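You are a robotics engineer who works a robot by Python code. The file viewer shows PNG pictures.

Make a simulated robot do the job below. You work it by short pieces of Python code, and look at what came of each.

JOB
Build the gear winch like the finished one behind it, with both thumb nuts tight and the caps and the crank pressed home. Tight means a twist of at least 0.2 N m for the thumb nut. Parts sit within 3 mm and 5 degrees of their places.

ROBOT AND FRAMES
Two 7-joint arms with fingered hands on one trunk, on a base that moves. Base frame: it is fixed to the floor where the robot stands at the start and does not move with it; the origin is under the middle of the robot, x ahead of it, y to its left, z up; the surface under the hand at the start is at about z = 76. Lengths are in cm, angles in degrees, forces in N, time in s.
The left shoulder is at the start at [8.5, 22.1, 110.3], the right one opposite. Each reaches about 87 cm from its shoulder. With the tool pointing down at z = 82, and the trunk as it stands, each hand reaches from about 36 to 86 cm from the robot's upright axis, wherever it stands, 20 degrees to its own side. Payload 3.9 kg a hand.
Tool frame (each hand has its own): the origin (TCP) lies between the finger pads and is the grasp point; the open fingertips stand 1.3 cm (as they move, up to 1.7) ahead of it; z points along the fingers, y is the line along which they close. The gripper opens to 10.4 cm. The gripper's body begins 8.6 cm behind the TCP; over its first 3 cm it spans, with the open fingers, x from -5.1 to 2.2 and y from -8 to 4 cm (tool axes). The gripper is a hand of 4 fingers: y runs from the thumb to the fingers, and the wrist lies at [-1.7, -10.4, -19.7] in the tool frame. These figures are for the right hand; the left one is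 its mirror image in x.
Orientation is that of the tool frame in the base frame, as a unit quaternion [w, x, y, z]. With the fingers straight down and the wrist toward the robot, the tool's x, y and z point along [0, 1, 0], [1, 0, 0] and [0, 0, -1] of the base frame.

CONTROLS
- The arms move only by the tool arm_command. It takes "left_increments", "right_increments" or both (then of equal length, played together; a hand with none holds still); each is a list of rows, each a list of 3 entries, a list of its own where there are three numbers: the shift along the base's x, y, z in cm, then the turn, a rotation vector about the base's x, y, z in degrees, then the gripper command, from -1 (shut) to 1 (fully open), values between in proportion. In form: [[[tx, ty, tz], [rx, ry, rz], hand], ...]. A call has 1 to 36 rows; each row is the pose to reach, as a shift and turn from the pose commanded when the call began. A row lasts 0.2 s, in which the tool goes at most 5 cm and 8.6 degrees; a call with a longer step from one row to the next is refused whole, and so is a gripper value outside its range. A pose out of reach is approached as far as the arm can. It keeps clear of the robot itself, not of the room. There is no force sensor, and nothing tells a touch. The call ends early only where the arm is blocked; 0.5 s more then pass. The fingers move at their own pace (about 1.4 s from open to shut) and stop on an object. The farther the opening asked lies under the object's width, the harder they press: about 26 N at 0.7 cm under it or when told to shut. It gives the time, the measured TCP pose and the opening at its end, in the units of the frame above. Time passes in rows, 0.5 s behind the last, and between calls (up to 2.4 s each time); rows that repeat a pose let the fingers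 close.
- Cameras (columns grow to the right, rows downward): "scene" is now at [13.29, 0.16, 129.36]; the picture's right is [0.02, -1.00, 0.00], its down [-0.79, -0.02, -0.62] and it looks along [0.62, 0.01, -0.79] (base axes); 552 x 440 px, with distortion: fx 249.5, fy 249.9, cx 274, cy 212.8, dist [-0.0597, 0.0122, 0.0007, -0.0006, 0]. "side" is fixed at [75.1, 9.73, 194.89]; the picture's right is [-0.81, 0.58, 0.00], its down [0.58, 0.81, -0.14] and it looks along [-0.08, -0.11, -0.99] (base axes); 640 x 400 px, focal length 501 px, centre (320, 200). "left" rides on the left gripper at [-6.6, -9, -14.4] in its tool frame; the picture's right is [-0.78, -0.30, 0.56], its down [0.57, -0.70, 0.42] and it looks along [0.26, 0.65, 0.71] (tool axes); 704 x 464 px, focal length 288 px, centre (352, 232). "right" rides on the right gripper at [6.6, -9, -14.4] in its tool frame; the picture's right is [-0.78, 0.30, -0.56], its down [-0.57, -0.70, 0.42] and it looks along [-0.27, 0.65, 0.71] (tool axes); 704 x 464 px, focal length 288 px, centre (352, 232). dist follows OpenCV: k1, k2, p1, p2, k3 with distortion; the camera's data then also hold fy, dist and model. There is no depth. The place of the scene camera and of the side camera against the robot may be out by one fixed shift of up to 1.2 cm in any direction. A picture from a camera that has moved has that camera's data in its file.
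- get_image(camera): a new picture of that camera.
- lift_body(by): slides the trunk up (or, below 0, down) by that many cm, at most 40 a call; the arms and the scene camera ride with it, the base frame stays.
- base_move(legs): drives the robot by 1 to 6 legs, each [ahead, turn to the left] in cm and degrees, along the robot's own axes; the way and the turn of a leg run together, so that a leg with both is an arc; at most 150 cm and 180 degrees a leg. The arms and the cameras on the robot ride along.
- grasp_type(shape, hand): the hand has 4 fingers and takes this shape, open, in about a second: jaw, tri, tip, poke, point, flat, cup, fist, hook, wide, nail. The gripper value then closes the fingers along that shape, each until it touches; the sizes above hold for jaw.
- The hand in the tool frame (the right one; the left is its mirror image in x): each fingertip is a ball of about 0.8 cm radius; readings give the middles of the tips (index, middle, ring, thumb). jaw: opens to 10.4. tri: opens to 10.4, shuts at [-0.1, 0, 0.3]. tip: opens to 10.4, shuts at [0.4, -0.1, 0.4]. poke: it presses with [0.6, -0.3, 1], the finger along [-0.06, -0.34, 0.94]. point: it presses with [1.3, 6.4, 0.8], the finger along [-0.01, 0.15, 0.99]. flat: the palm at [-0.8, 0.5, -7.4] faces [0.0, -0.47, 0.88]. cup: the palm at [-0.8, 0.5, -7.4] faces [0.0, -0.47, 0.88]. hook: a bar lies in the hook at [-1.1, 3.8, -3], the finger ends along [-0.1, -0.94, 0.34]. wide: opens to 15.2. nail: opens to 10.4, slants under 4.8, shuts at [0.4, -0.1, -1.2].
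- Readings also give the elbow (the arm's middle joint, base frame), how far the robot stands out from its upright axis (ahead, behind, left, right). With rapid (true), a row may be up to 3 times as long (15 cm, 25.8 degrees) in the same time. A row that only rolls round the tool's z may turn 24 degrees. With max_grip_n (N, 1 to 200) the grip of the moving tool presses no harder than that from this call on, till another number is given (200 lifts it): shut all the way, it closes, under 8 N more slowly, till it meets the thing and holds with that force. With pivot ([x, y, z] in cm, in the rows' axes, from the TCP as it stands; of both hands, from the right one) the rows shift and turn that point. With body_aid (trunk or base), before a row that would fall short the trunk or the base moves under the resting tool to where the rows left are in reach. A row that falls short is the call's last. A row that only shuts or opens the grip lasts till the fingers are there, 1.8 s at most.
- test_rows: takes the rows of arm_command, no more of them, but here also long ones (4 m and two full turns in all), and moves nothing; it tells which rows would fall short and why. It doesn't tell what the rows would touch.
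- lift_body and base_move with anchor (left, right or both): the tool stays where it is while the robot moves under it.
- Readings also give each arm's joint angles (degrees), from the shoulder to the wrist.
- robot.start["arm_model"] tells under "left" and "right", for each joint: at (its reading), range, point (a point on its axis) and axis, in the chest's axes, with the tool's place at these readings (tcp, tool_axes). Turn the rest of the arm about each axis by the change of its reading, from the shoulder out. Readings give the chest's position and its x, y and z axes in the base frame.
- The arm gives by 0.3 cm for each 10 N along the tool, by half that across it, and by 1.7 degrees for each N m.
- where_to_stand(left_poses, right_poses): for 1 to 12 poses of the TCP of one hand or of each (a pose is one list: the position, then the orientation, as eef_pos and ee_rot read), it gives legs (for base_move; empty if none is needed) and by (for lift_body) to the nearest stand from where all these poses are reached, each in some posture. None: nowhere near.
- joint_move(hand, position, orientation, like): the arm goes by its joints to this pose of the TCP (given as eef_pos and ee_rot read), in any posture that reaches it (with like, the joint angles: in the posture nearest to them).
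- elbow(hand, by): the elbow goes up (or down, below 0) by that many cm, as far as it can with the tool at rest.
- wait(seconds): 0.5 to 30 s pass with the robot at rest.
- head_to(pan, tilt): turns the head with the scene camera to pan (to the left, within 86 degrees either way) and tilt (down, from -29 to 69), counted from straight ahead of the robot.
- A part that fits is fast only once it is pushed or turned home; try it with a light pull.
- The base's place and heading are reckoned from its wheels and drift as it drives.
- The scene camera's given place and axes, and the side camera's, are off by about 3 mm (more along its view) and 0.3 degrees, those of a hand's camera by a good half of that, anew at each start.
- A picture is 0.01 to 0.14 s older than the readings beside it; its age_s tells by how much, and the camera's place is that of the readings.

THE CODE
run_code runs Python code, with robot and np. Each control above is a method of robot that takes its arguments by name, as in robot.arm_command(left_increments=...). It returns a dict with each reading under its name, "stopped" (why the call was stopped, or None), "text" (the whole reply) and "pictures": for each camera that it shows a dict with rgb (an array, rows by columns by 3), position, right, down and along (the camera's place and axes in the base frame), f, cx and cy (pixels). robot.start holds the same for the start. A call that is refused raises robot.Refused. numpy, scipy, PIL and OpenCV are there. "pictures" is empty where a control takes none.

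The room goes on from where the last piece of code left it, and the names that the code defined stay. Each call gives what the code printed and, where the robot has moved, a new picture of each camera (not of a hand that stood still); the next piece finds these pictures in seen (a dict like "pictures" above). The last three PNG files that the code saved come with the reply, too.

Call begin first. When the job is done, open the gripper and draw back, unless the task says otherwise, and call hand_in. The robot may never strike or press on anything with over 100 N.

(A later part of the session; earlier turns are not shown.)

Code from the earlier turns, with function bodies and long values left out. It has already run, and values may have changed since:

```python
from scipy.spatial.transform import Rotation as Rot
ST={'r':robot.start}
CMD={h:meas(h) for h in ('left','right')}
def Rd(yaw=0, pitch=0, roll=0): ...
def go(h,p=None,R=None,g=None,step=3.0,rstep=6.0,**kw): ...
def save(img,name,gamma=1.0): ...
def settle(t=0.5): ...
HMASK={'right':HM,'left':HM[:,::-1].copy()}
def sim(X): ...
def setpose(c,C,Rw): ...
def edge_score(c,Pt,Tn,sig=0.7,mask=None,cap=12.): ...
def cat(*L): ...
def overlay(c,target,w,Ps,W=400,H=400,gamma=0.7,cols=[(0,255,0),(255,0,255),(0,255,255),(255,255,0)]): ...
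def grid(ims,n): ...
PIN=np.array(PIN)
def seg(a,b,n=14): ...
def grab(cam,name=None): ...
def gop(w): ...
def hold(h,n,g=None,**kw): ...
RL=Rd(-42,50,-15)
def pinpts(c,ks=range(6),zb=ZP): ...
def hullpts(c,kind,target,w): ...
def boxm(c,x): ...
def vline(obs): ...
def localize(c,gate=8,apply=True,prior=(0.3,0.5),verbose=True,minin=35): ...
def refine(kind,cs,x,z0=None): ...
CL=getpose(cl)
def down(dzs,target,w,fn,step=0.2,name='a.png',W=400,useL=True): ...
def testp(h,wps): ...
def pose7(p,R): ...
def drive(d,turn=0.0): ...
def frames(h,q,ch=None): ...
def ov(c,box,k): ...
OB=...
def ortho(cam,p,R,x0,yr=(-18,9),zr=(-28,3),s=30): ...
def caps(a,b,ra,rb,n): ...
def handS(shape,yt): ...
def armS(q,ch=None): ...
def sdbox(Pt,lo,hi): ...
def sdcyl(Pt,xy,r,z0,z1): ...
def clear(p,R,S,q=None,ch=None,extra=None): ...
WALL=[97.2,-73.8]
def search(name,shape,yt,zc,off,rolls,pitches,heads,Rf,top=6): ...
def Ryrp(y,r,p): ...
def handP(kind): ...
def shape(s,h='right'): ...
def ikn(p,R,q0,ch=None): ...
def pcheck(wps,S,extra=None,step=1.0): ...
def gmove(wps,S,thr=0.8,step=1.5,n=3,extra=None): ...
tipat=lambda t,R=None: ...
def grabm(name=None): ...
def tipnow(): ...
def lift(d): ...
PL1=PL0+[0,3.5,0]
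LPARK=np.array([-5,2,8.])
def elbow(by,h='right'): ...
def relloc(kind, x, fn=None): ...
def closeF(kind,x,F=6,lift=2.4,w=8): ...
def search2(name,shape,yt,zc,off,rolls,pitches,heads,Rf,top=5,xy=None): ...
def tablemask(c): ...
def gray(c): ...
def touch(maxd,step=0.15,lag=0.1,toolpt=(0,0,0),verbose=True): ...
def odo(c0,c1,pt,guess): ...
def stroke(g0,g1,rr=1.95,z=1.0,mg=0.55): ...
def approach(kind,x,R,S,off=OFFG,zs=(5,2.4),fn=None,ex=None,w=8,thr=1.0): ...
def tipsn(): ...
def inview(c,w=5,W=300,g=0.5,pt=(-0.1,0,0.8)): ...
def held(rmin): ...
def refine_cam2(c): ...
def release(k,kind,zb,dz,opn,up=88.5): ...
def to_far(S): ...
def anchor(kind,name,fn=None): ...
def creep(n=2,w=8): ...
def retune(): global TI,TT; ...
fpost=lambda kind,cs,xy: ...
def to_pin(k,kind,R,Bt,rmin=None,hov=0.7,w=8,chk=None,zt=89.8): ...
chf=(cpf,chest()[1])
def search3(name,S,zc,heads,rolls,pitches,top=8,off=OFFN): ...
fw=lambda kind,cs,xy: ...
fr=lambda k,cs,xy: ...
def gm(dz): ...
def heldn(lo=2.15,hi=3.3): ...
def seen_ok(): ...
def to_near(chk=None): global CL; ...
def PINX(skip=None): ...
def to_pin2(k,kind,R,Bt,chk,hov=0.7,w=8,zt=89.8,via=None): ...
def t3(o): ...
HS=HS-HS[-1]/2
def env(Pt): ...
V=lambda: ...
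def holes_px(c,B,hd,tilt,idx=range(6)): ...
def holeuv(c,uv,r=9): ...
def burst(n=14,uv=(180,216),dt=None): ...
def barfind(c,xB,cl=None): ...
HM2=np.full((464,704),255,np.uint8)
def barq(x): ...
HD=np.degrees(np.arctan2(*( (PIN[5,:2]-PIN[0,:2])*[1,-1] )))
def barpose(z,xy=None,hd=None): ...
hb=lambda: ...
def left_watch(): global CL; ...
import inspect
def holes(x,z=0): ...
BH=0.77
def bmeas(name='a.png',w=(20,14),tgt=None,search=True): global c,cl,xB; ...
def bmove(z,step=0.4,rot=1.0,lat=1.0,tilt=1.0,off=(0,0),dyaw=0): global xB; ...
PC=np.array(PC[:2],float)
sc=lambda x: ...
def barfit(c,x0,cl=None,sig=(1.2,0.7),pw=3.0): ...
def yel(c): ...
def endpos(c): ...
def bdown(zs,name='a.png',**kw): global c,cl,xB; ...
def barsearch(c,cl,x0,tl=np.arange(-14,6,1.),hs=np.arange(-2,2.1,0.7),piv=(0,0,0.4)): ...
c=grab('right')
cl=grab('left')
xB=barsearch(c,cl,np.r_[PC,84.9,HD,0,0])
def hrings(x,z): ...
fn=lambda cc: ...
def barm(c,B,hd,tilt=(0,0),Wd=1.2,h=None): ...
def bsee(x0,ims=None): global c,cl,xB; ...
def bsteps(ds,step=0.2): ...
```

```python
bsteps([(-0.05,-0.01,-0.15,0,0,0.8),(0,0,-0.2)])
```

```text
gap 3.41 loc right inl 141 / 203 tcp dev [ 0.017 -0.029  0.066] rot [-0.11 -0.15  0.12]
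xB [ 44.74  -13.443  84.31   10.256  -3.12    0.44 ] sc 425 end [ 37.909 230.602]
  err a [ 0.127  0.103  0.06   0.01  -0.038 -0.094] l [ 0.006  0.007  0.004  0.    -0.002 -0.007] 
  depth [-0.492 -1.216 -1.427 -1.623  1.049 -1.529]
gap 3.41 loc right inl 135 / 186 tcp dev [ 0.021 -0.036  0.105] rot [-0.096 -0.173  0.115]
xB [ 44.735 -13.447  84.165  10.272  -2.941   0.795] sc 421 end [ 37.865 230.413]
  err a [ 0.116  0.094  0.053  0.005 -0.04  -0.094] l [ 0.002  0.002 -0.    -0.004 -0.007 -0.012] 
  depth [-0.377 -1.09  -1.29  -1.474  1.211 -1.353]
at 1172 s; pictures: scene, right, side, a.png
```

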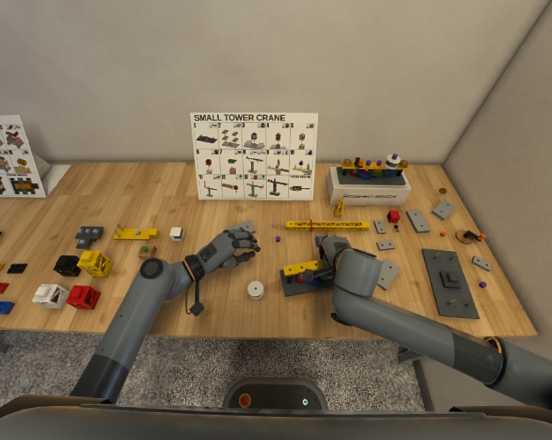

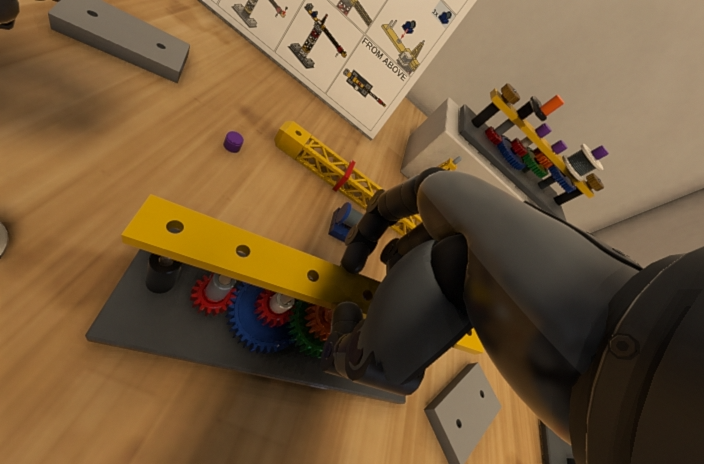

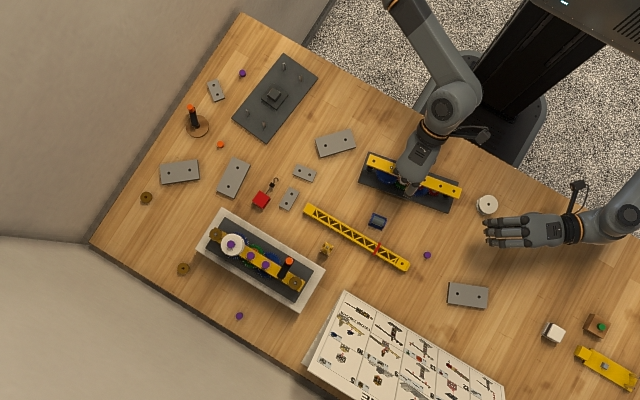

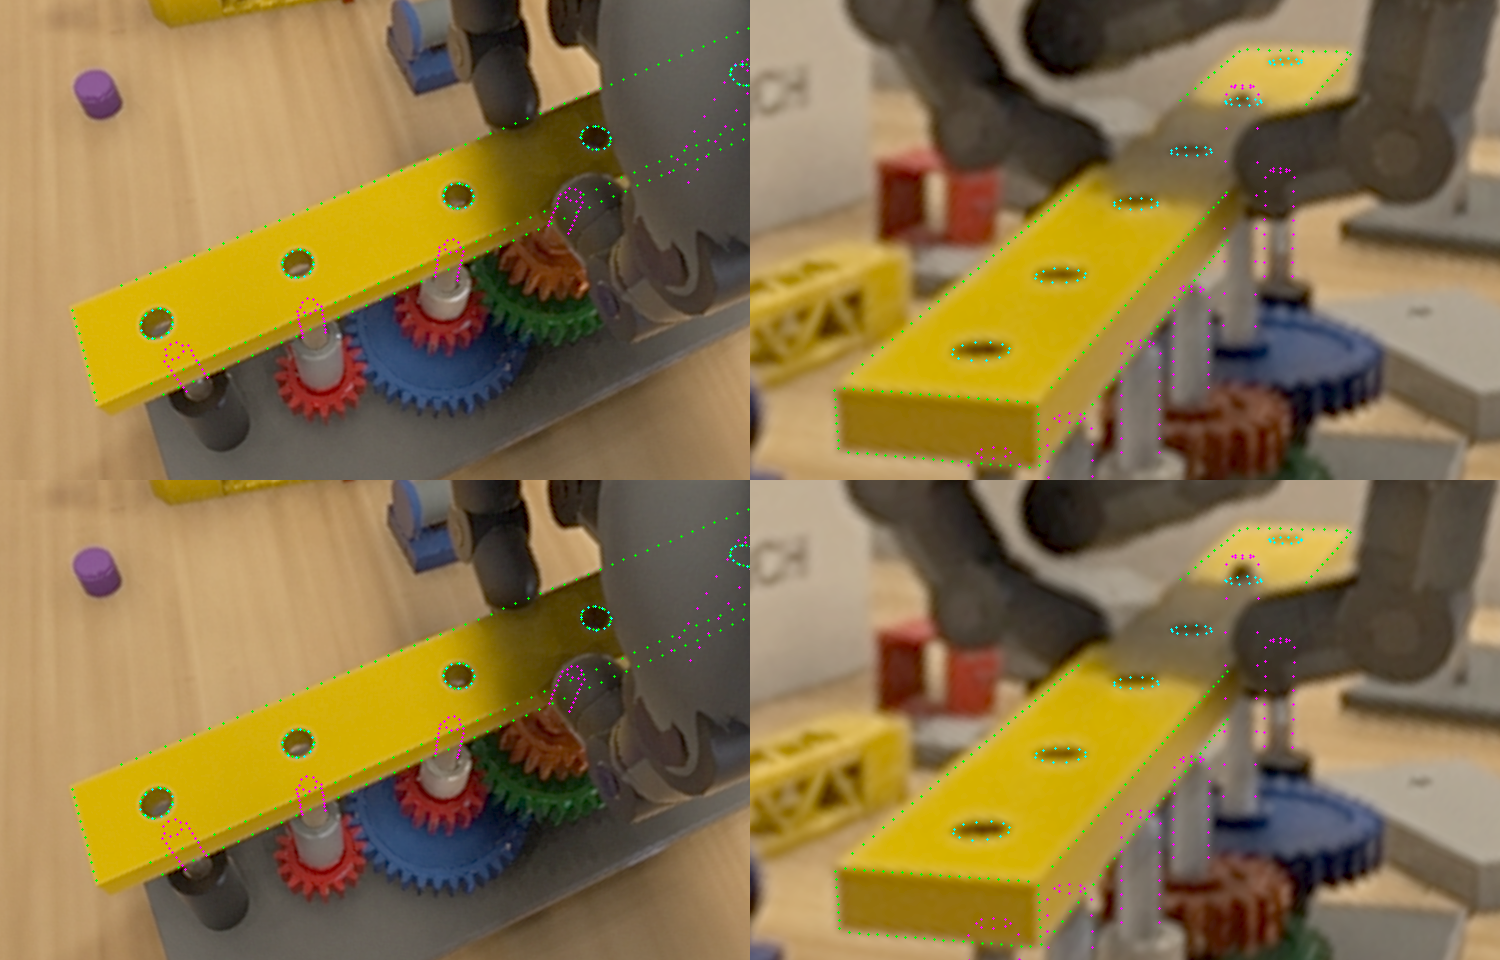

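```python
bsteps([(-0.04,-0.01,-0.15,0,0,0.6),(0,0,-0.3),(0,0,-0.3)])
```

```text
gap 3.41 loc right inl 143 / 204 tcp dev [ 0.074 -0.03   0.01 ] rot [-0.064 -0.165  0.024]
xB [ 44.747 -13.457  83.921  10.732  -3.32    0.893] sc 417 end [ 37.991 231.01 ]
  err a [ 0.052  0.056  0.046  0.027  0.015 -0.005] l [-0.025 -0.019 -0.014 -0.012 -0.007 -0.004] 
  depth [-0.07  -0.805 -1.03  -1.237  1.42  -1.172]
gap 3.41 loc right inl 136 / 193 tcp dev [-0.004 -0.032  0.018] rot [-0.067 -0.162  0.016]
xB [ 44.656 -13.46   83.593  10.692  -3.051   2.232] sc 397 end [ 37.703 230.506]
  err a [-0.044 -0.039 -0.046 -0.064 -0.073 -0.092] l [-0.026 -0.021 -0.017 -0.015 -0.011 -0.008] 
  depth [ 0.213 -0.507 -0.713 -0.904  1.773 -0.8  ]
gap 3.52 loc right inl 138 / 179 tcp dev [ 0.037 -0.059 -0.055] rot [-0.082 -0.199 -0.011]
xB [ 44.689 -13.509  83.234  11.263  -3.342   2.259] sc 402 end [ 37.767 233.287]
  err a [-0.105 -0.068 -0.037 -0.019  0.013  0.036] l [-0.097 -0.084 -0.071 -0.061 -0.048 -0.036] 
  depth [ 0.621 -0.115 -0.341 -0.55   2.105 -0.488]
at 1175 s; pictures: scene, right, side, a.png
```

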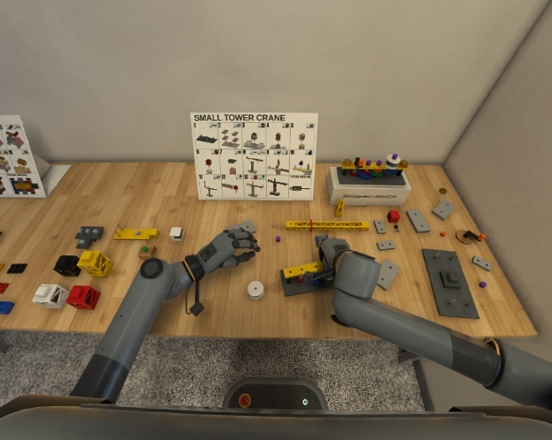

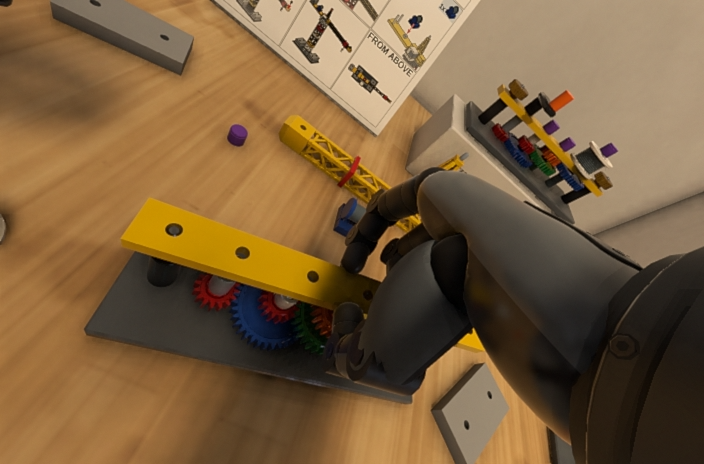

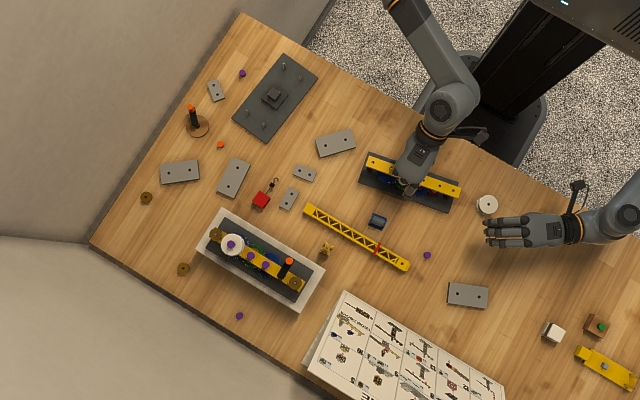

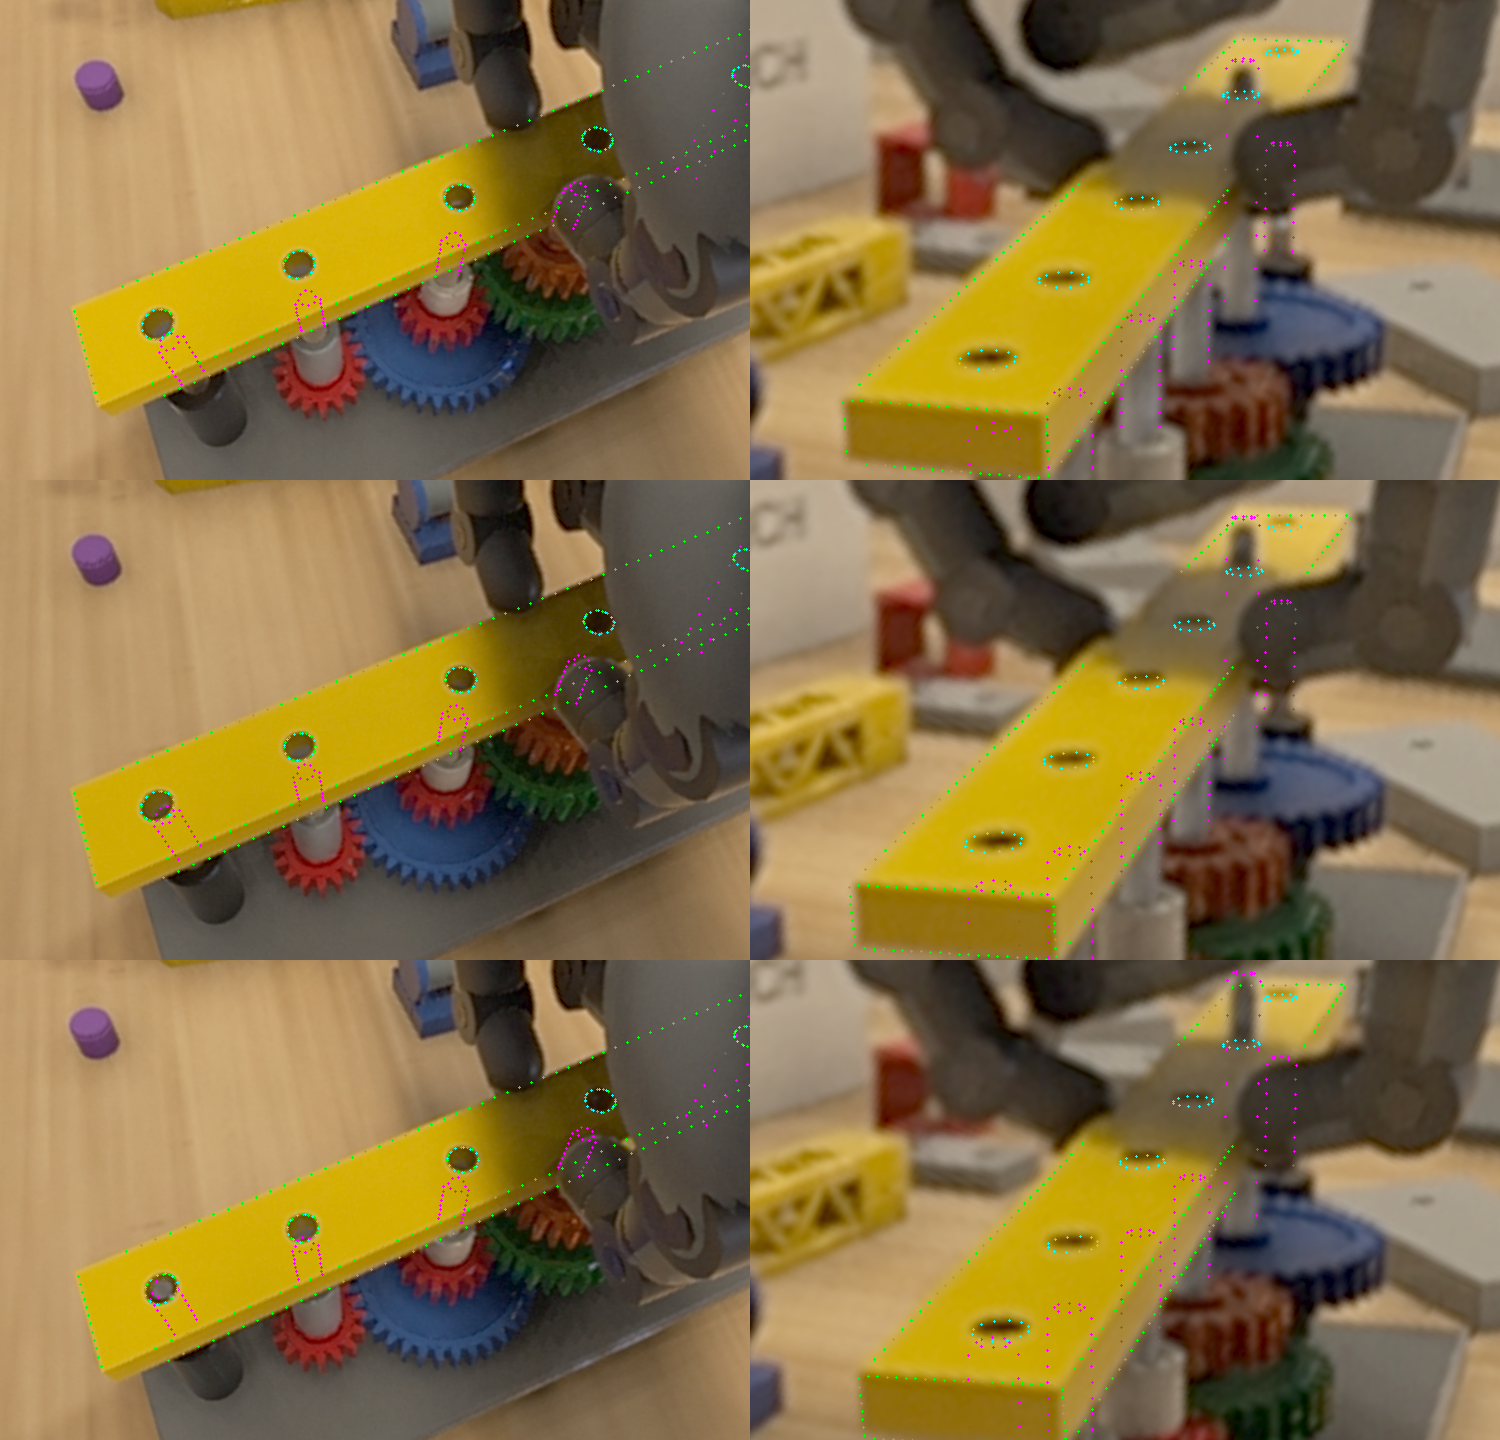

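```python
bsteps([(0.01,0.03,-0.3),(0,0,-0.35),(0,0,-0.35)])
```

```text
gap 3.52 loc right inl 124 / 159 tcp dev [ 0.027 -0.104  0.056] rot [-0.084 -0.144  0.03 ]
xB [ 44.686 -13.53   83.105  11.171  -4.335   0.821] sc 405 end [ 37.151 234.109]
  err a [-0.08  -0.053 -0.033 -0.026 -0.006  0.004] l [-0.124 -0.109 -0.094 -0.082 -0.066 -0.052] 
  depth [ 0.914  0.123 -0.171 -0.442  2.141 -0.525]
gap 3.52 loc right inl 113 / 158 tcp dev [-0.029 -0.035  0.03 ] rot [-0.071 -0.142 -0.006]
xB [ 44.671 -13.44   82.641  11.227  -1.746   0.837] sc 409 end [ 37.819 229.772]
  err a [-0.103 -0.073 -0.051 -0.04  -0.017 -0.003] l [-0.012 -0.005  0.002  0.005  0.012  0.017] 
  depth [0.949 0.302 0.184 0.074 2.846 0.369]
gap 3.52 loc right inl 95 / 147 tcp dev [-0.062 -0.033  0.059] rot [-0.017 -0.129 -0.022]
xB [ 44.636 -13.464  82.326  10.85   -3.109   1.283] sc 401 end [ 35.706 231.556]
  err a [-0.082 -0.07  -0.071 -0.082 -0.084 -0.094] l [-0.034 -0.027 -0.021 -0.018 -0.012 -0.008] 
  depth [1.49  0.767 0.556 0.362 3.034 0.458]
at 1179 s; pictures: scene, right, side, a.png
```

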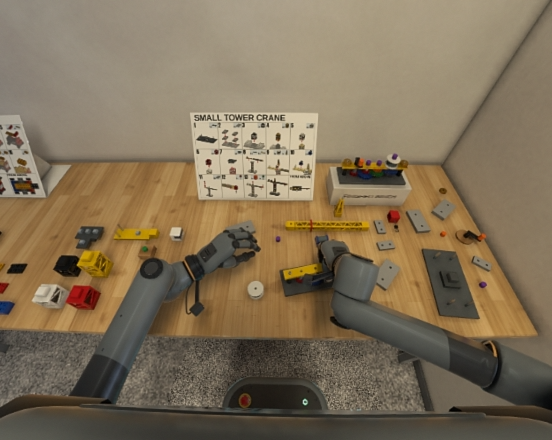

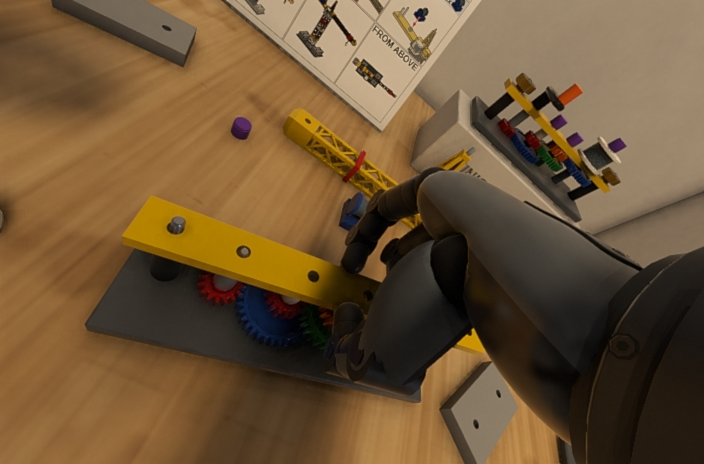

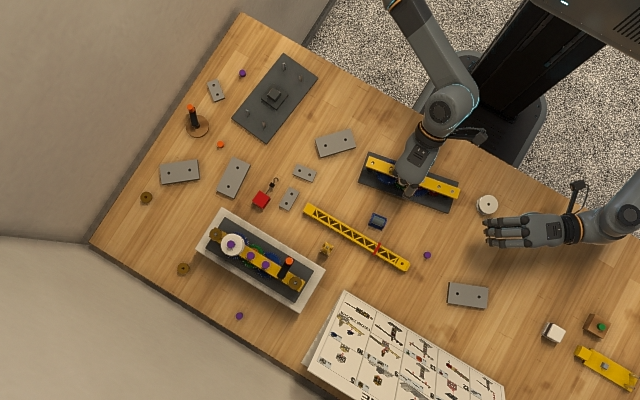

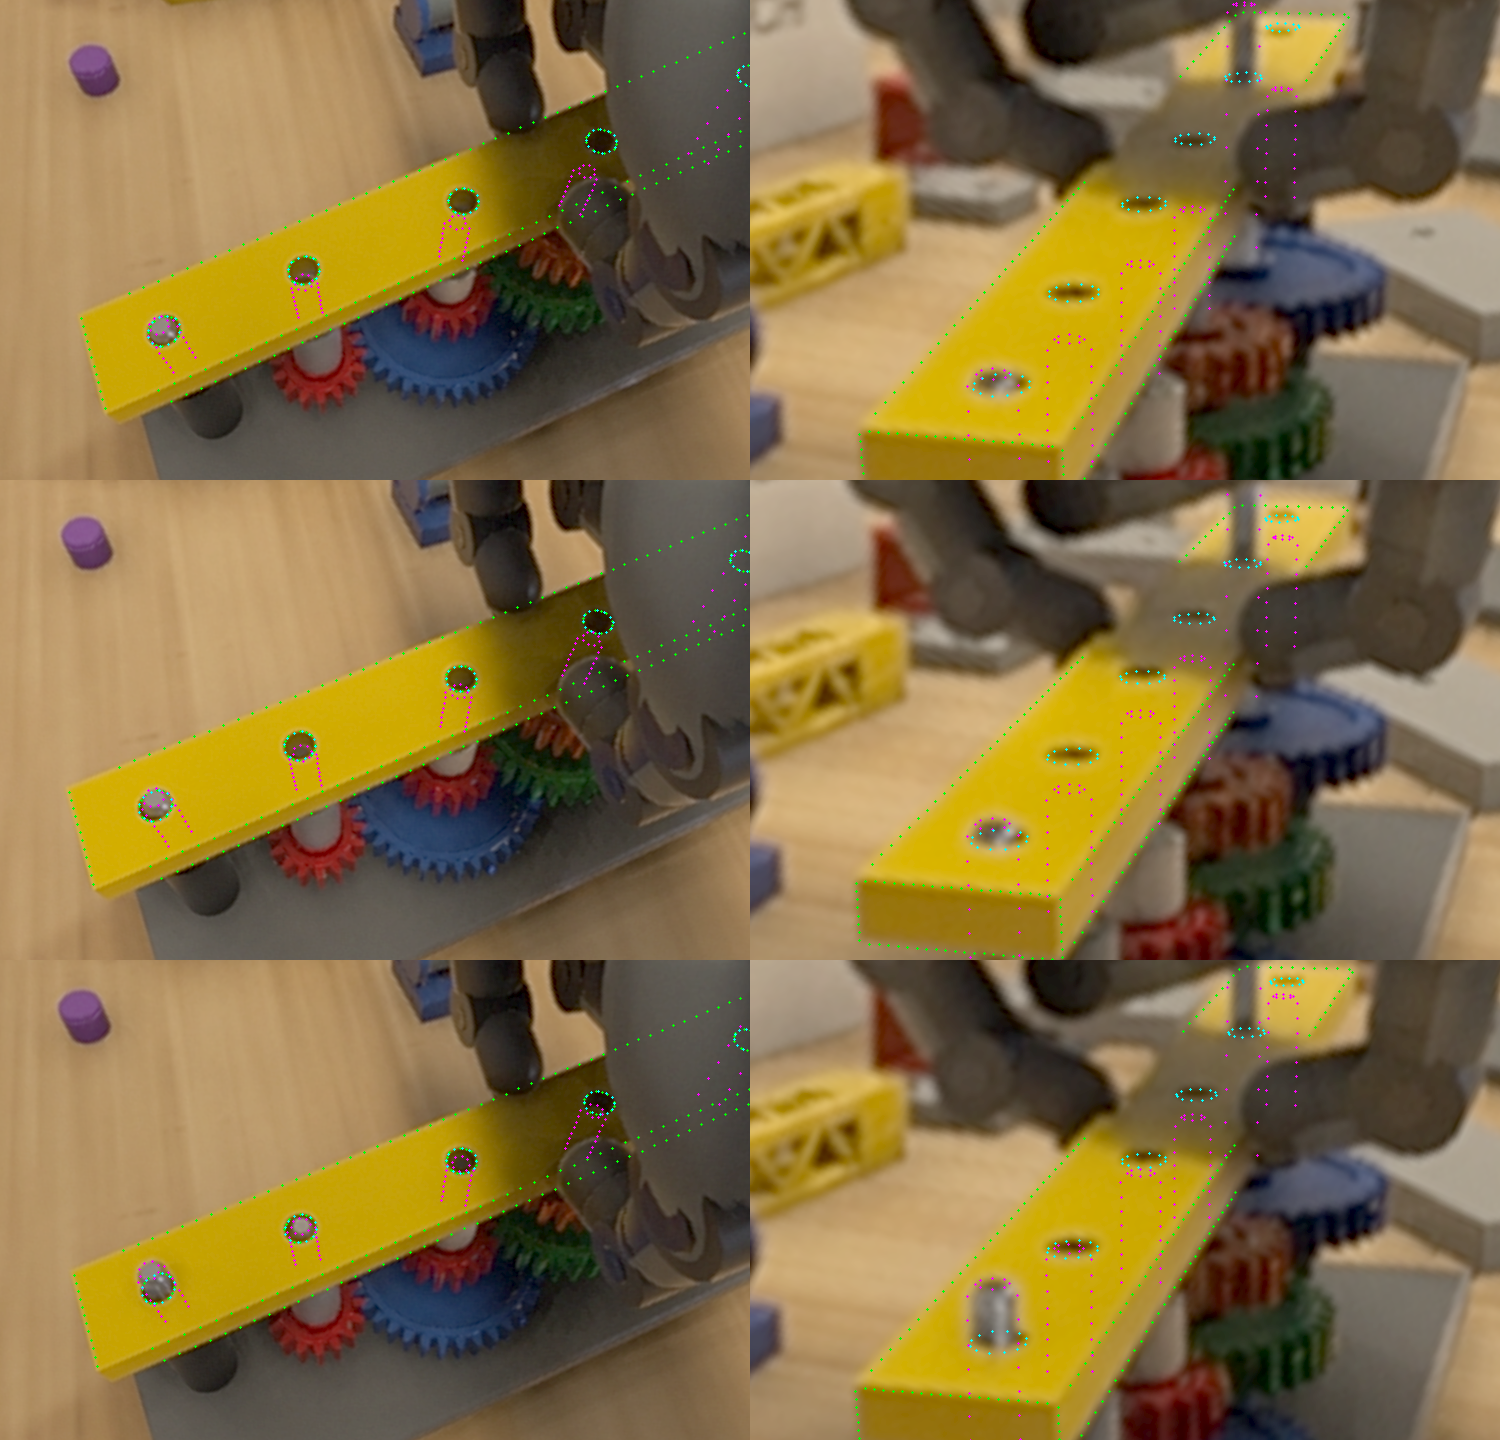

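```python
bsteps([(0.04,0.02,-0.35),(0,0,-0.35),(0,0,-0.3)])
print(ST['r']['right_fingertips'])
```

```text
gap 3.52 loc right inl 109 / 156 tcp dev [ 0.026 -0.027  0.051] rot [-0.019 -0.169  0.025]
xB [ 44.688 -13.456  82.083  10.518  -4.281   0.695] sc 397 end [ 34.858 233.169]
  err a [ 0.029  0.021 -0.004 -0.037 -0.065 -0.102] l [-0.028 -0.02  -0.014 -0.01  -0.003  0.002] 
  depth [1.927 1.139 0.849 0.582 3.169 0.507]
gap 3.55 loc right inl 99 / 147 tcp dev [ 0.027 -0.047 -0.002] rot [ 0.033 -0.212  0.068]
xB [ 44.701 -13.466  81.654  10.517  -4.333  -0.013] sc 393 end [ 33.72  233.597]
  err a [ 0.051  0.04   0.011 -0.025 -0.057 -0.098] l [-0.037 -0.03  -0.024 -0.02  -0.014 -0.01 ] 
  depth [2.365 1.574 1.28  1.009 3.592 0.927]
gap 3.55 loc right inl 99 / 148 tcp dev [-0.029 -0.071  0.08 ] rot [ 0.013 -0.106  0.087]
xB [ 44.699 -13.466  81.322  10.669  -2.588  -0.439] sc 384 end [ 34.092 231.032]
  err a [ 0.024  0.021  0.003 -0.024 -0.045 -0.074] l [-0.024 -0.021 -0.02  -0.022 -0.022 -0.023] 
  depth [2.408 1.714 1.538 1.376 4.087 1.548]
[[0.86, 1.44, -1.09], [-1.12, -0.3, -5.73], [-2.99, -0.46, -6.38], [0.03, -2.0, -1.32]]
at 1183 s; pictures: scene, right, side, a.png
```

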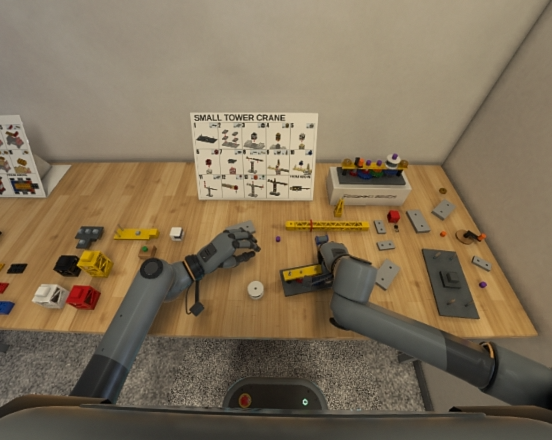

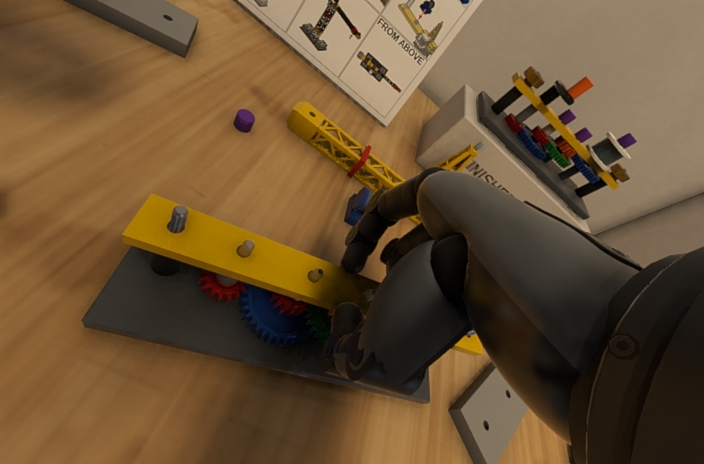

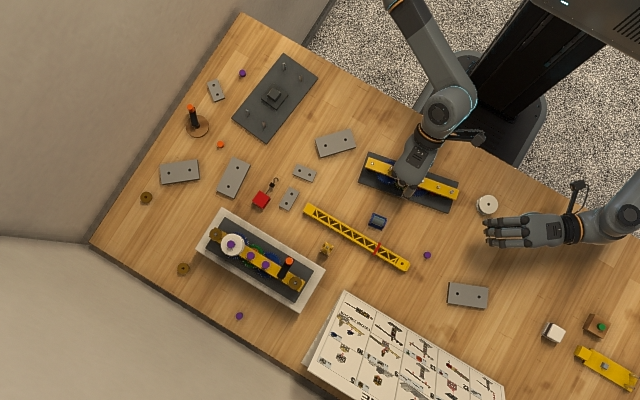

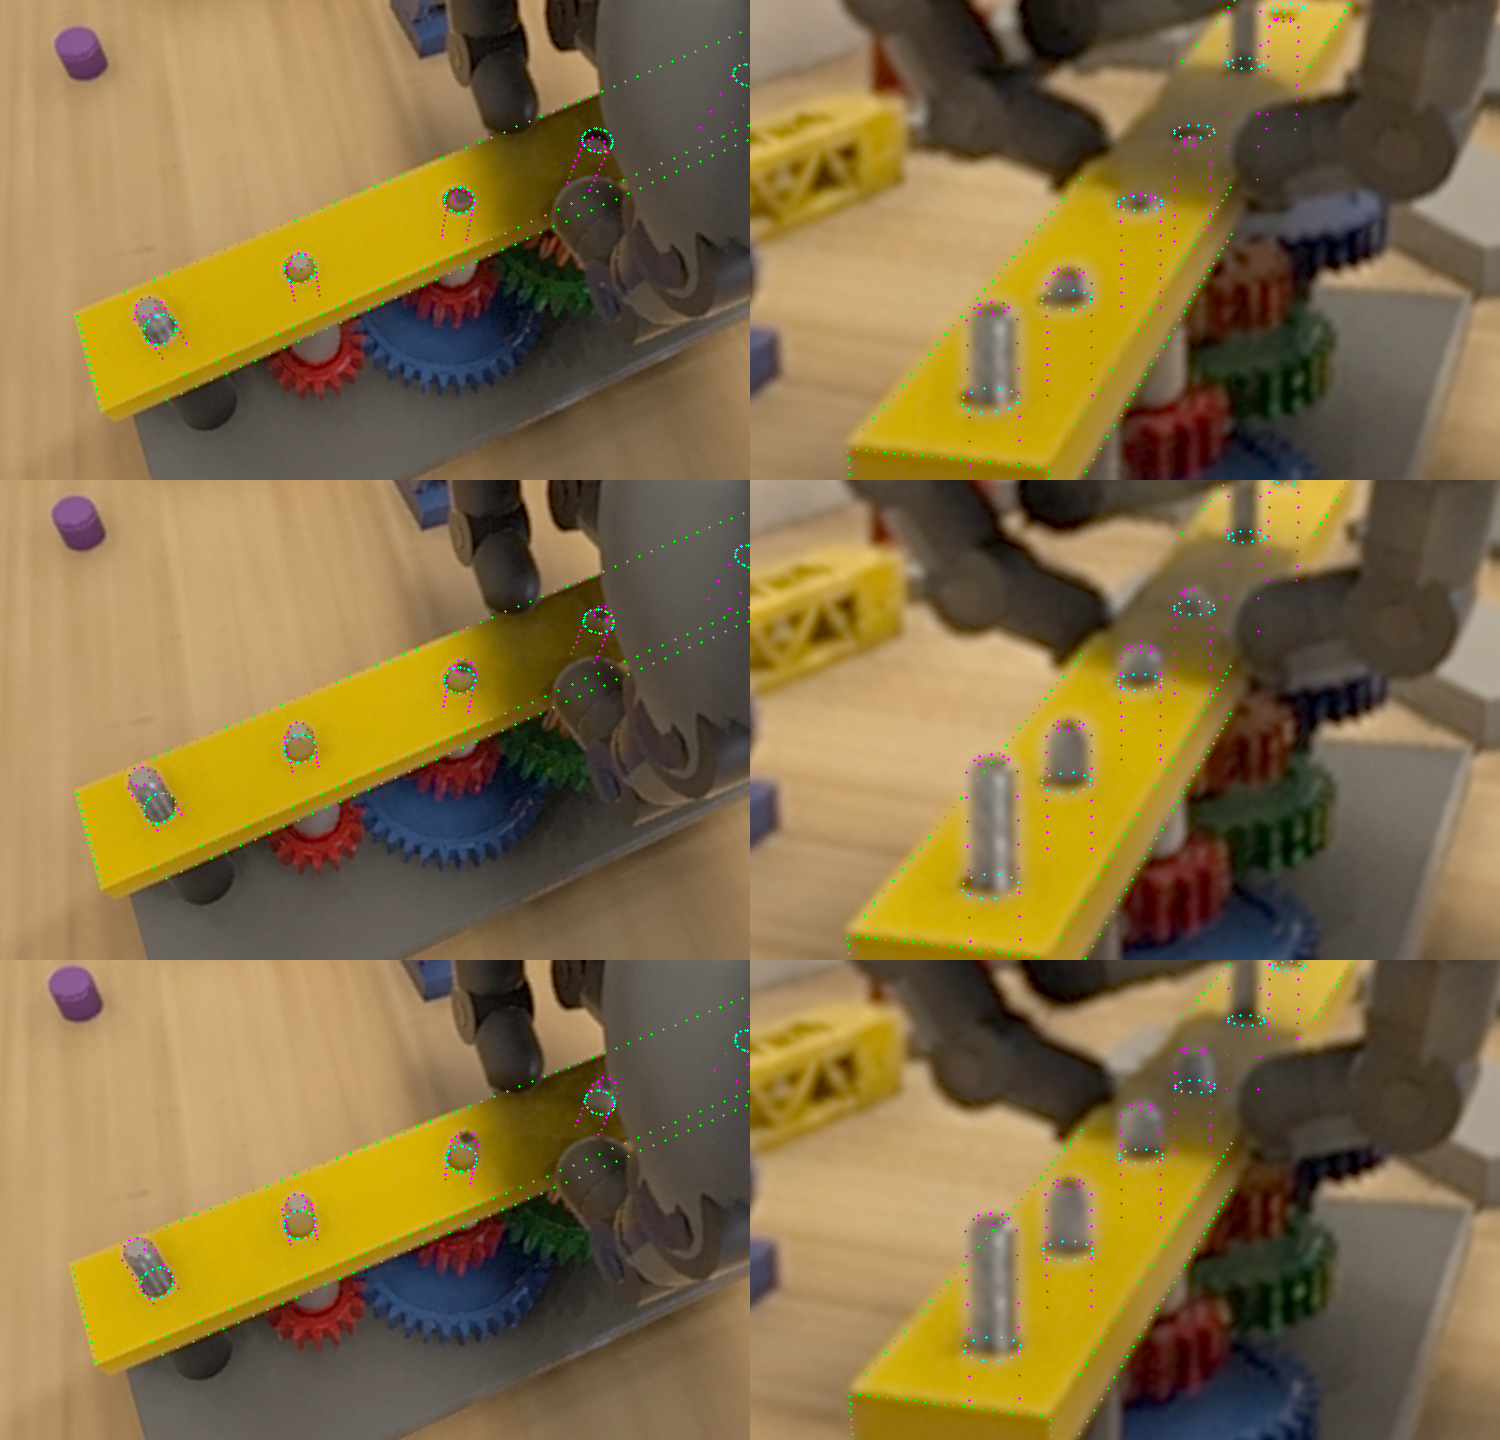

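```python
bsteps([(0,0.02,-0.3)])
hold('right',1,gop(3.4));hold('right',2);print(ST['r']['right_fingertips'])
go('right',np.r_[CMD['right'][0][:2],90],step=1.0);settle()
ims=[];bsee(np.r_[PC,80.85,HD,0,0],ims)
go('right',np.r_[PC+[1.5,-8],91],Rd(35));settle();bsee(xB,ims);save(grid(ims,2),'a.png')
```

```text
gap 3.55 loc right inl 98 / 144 tcp dev [-0.013 -0.088  0.04 ] rot [ 0.043 -0.088  0.135]
xB [ 44.716 -13.434  80.93   10.618  -0.422  -0.178] sc 377 end [ 34.95 227.17]
  err a [ 0.045  0.041  0.021 -0.007 -0.03  -0.061] l [ 0.018  0.018  0.014  0.009  0.005 -0.001] 
  depth [2.44  1.867 1.838 1.812 4.681 2.3  ]
[[0.85, 2.38, -1.07], [-1.1, -0.31, -4.66], [-2.97, -0.65, -5.43], [0.1, -2.6, -1.4]]
loc right inl 217 / 285 tcp dev [ 0.049 -0.072 -0.035] rot [-0.177 -0.166  0.008]
xB [ 44.749 -13.336  80.821  10.935   0.354   0.11 ] sc 399 end [ 17.955 286.146]
  err a [0.026 0.039 0.041 0.032 0.032 0.024] l [0.107 0.11  0.11  0.108 0.108 0.107] 
  depth [2.42  1.89  1.914 1.936 4.862 2.538]
loc right inl 200 / 255 tcp dev [ 0.097 -0.078  0.047] rot [-0.103 -0.098  0.147]
xB [ 44.729 -13.368  80.922  10.788  -0.219  -0.486] sc 536 end [ 21.727 182.039]
  err a [ 0.031  0.036  0.027  0.009 -0.001 -0.02 ] l [0.08  0.081 0.079 0.076 0.074 0.07 ] 
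  depth [2.414 1.852 1.837 1.824 4.708 2.342]
at 1191 s; pictures: scene, right, side, a.png
```

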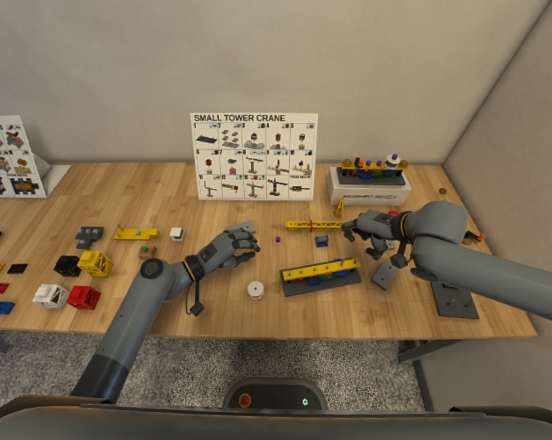

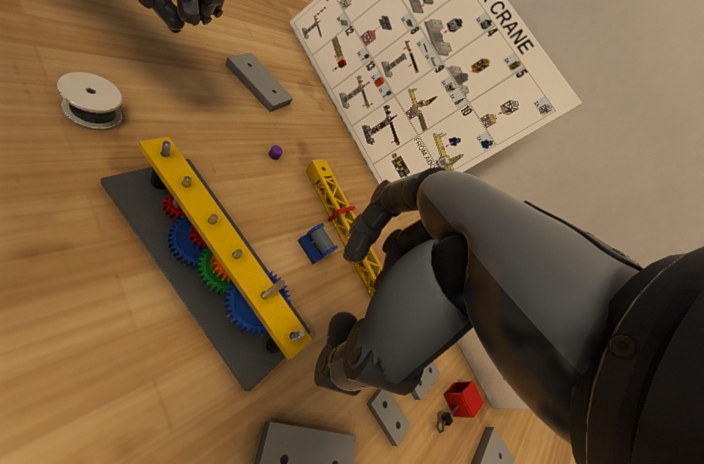

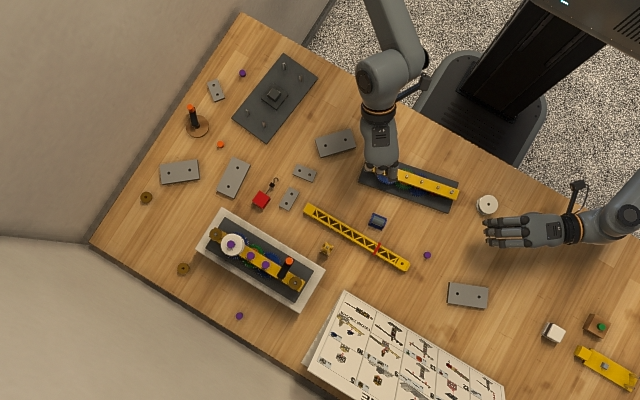

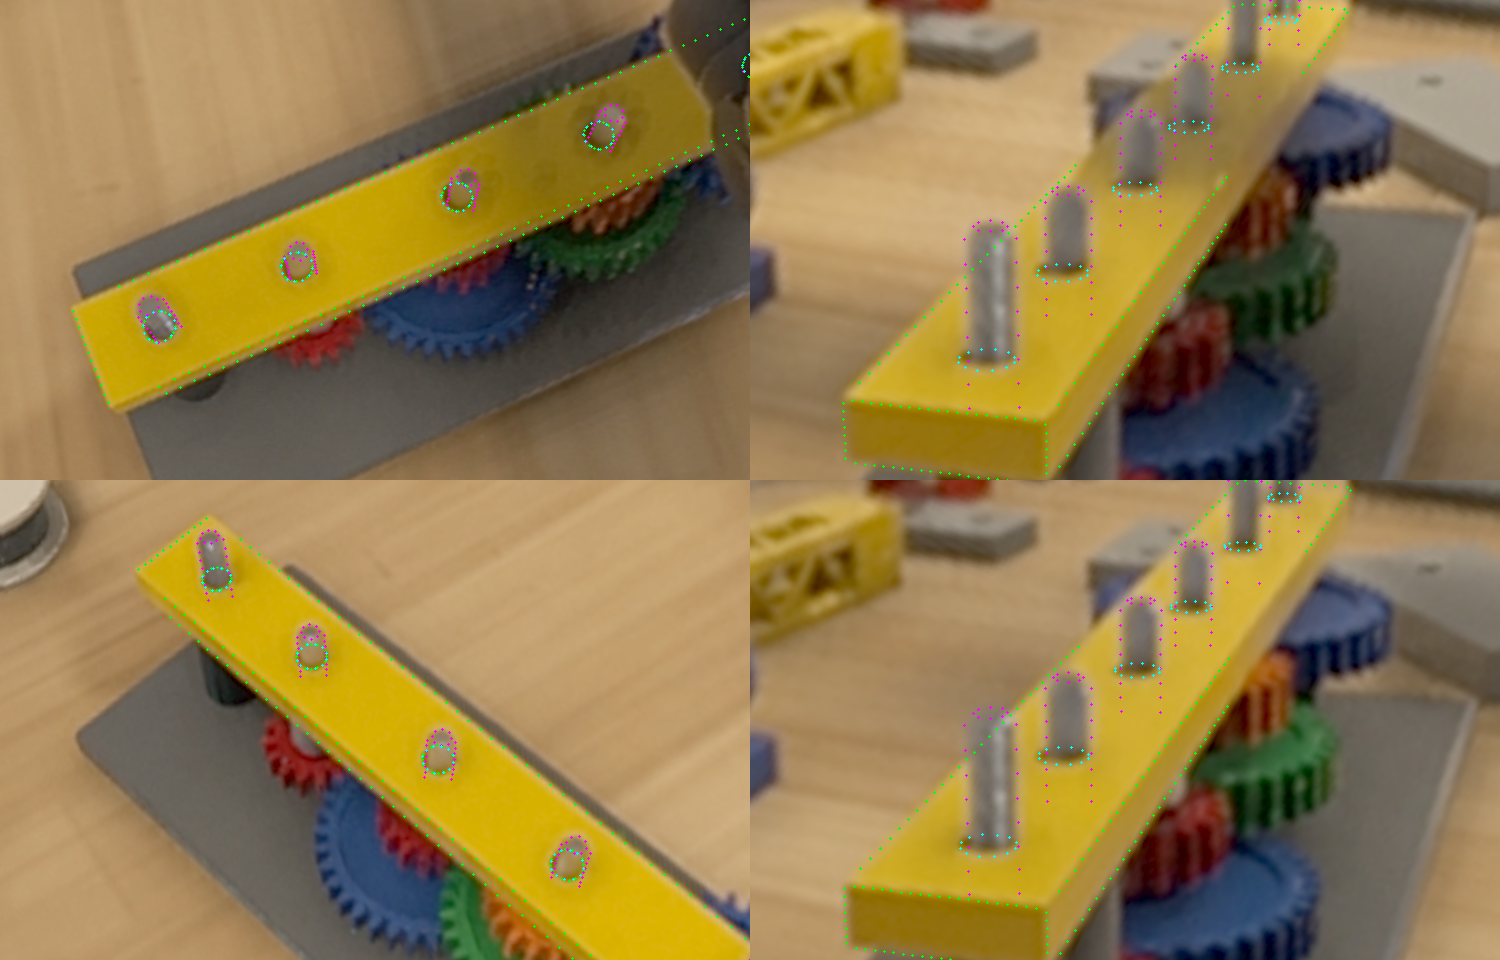

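```python
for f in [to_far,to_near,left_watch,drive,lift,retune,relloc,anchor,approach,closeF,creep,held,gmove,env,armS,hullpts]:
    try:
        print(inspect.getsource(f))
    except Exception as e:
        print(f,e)
print(OB,WALL,LPARK,PL1,RL.as_quat(),chf)
```

```text
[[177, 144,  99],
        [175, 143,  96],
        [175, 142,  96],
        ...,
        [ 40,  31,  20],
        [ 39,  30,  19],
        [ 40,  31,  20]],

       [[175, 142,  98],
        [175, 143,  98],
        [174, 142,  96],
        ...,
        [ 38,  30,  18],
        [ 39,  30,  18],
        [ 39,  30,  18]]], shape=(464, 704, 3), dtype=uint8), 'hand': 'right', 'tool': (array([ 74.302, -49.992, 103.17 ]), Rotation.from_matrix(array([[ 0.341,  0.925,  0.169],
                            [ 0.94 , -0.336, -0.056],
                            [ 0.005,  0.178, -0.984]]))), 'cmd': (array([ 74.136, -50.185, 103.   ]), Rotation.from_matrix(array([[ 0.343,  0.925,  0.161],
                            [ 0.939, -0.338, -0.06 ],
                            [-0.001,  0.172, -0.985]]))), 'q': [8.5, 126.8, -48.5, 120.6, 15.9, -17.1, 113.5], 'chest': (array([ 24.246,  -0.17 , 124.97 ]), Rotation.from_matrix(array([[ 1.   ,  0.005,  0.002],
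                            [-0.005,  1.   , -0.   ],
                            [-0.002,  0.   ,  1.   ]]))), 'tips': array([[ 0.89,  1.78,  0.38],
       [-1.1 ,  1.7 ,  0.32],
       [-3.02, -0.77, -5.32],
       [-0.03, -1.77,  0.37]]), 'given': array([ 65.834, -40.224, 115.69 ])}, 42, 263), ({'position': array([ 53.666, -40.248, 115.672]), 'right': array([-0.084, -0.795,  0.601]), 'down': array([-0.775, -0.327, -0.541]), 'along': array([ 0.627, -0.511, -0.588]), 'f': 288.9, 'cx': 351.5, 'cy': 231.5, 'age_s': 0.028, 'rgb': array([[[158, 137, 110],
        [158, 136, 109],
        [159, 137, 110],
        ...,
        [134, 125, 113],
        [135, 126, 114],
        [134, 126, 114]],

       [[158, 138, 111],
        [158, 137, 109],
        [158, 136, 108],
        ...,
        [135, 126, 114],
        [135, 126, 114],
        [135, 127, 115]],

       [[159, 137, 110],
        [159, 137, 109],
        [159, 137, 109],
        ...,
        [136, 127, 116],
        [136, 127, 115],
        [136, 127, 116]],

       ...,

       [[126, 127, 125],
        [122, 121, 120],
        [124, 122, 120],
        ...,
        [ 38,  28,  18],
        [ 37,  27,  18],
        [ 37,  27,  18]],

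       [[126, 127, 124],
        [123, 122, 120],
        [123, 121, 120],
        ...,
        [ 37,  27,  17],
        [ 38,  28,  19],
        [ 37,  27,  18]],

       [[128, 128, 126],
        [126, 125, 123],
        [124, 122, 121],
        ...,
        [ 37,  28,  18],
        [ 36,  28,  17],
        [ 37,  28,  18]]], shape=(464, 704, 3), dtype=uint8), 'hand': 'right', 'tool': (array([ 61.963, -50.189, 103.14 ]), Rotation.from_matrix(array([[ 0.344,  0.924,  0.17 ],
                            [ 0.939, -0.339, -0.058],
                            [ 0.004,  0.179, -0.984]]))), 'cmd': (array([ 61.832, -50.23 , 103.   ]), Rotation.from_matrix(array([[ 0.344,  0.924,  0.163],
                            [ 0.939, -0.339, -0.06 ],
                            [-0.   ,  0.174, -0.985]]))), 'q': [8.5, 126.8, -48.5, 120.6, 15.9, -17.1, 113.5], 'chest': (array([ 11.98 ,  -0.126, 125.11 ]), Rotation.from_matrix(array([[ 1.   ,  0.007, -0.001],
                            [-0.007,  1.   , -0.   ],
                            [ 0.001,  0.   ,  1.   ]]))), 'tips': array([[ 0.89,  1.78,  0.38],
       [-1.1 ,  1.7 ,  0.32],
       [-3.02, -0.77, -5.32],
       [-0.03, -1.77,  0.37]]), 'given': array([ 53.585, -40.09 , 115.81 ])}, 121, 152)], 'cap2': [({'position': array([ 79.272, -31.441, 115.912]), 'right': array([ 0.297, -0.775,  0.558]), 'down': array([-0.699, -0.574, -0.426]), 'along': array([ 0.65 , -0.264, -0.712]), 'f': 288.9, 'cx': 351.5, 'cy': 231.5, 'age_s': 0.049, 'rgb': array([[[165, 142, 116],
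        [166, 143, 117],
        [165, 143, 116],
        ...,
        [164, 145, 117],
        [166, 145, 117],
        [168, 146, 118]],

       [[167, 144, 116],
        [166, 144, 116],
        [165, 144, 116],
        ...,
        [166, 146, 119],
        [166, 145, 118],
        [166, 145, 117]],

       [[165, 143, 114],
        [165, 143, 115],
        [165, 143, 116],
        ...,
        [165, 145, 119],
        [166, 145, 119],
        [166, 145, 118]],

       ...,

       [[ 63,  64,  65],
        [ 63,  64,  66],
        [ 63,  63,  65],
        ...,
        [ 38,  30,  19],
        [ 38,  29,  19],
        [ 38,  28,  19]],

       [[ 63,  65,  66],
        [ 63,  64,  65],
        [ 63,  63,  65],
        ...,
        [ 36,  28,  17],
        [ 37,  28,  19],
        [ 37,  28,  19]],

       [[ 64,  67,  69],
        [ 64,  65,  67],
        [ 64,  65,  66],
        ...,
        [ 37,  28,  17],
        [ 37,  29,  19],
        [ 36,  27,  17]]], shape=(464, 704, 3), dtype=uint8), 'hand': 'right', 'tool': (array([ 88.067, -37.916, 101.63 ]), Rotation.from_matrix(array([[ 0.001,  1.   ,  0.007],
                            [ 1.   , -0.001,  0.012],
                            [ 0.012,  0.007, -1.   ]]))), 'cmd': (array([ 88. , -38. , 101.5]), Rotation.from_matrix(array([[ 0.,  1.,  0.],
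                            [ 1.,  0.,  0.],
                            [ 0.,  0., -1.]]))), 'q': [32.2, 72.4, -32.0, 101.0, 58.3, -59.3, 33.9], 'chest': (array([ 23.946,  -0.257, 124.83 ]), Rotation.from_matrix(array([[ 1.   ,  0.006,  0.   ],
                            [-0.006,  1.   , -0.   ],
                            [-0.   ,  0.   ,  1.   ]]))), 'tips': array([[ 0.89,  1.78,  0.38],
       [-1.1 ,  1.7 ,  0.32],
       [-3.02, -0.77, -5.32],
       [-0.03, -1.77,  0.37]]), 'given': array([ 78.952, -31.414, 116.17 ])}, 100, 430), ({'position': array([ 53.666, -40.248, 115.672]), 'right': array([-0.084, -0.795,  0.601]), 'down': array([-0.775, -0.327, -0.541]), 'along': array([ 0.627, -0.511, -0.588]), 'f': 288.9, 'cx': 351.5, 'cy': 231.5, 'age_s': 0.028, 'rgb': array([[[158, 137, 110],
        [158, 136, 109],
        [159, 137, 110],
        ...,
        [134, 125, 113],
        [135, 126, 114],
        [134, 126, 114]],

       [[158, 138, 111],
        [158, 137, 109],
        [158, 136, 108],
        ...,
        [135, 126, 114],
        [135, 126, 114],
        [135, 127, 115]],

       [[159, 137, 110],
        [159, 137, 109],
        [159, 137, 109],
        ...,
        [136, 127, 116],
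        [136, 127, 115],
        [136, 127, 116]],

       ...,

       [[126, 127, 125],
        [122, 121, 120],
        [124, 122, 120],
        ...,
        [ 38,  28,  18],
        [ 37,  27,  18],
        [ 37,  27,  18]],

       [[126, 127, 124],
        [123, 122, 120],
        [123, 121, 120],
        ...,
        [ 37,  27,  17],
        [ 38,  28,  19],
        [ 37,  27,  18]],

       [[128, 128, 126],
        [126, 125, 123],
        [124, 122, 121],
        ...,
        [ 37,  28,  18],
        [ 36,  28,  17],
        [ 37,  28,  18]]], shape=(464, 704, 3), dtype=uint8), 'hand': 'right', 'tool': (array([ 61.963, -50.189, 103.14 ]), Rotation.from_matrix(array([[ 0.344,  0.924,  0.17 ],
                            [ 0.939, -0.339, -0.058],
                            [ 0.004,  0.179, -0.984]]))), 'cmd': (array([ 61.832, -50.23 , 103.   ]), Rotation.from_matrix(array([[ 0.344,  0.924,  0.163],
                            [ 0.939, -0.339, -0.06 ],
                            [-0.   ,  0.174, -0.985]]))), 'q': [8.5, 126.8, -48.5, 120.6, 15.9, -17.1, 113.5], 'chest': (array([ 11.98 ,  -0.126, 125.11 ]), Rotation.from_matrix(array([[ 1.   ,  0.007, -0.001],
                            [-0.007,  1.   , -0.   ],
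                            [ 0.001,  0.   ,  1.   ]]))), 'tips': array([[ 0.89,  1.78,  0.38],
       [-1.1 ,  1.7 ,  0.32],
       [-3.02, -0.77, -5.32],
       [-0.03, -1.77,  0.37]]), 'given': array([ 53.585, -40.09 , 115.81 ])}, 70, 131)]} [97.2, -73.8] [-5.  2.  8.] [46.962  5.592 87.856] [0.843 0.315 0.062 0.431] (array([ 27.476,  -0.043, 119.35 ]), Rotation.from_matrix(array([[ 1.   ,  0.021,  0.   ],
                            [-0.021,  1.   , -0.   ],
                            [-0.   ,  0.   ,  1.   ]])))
at 1191 s; pictures: none, as the robot has not moved
```

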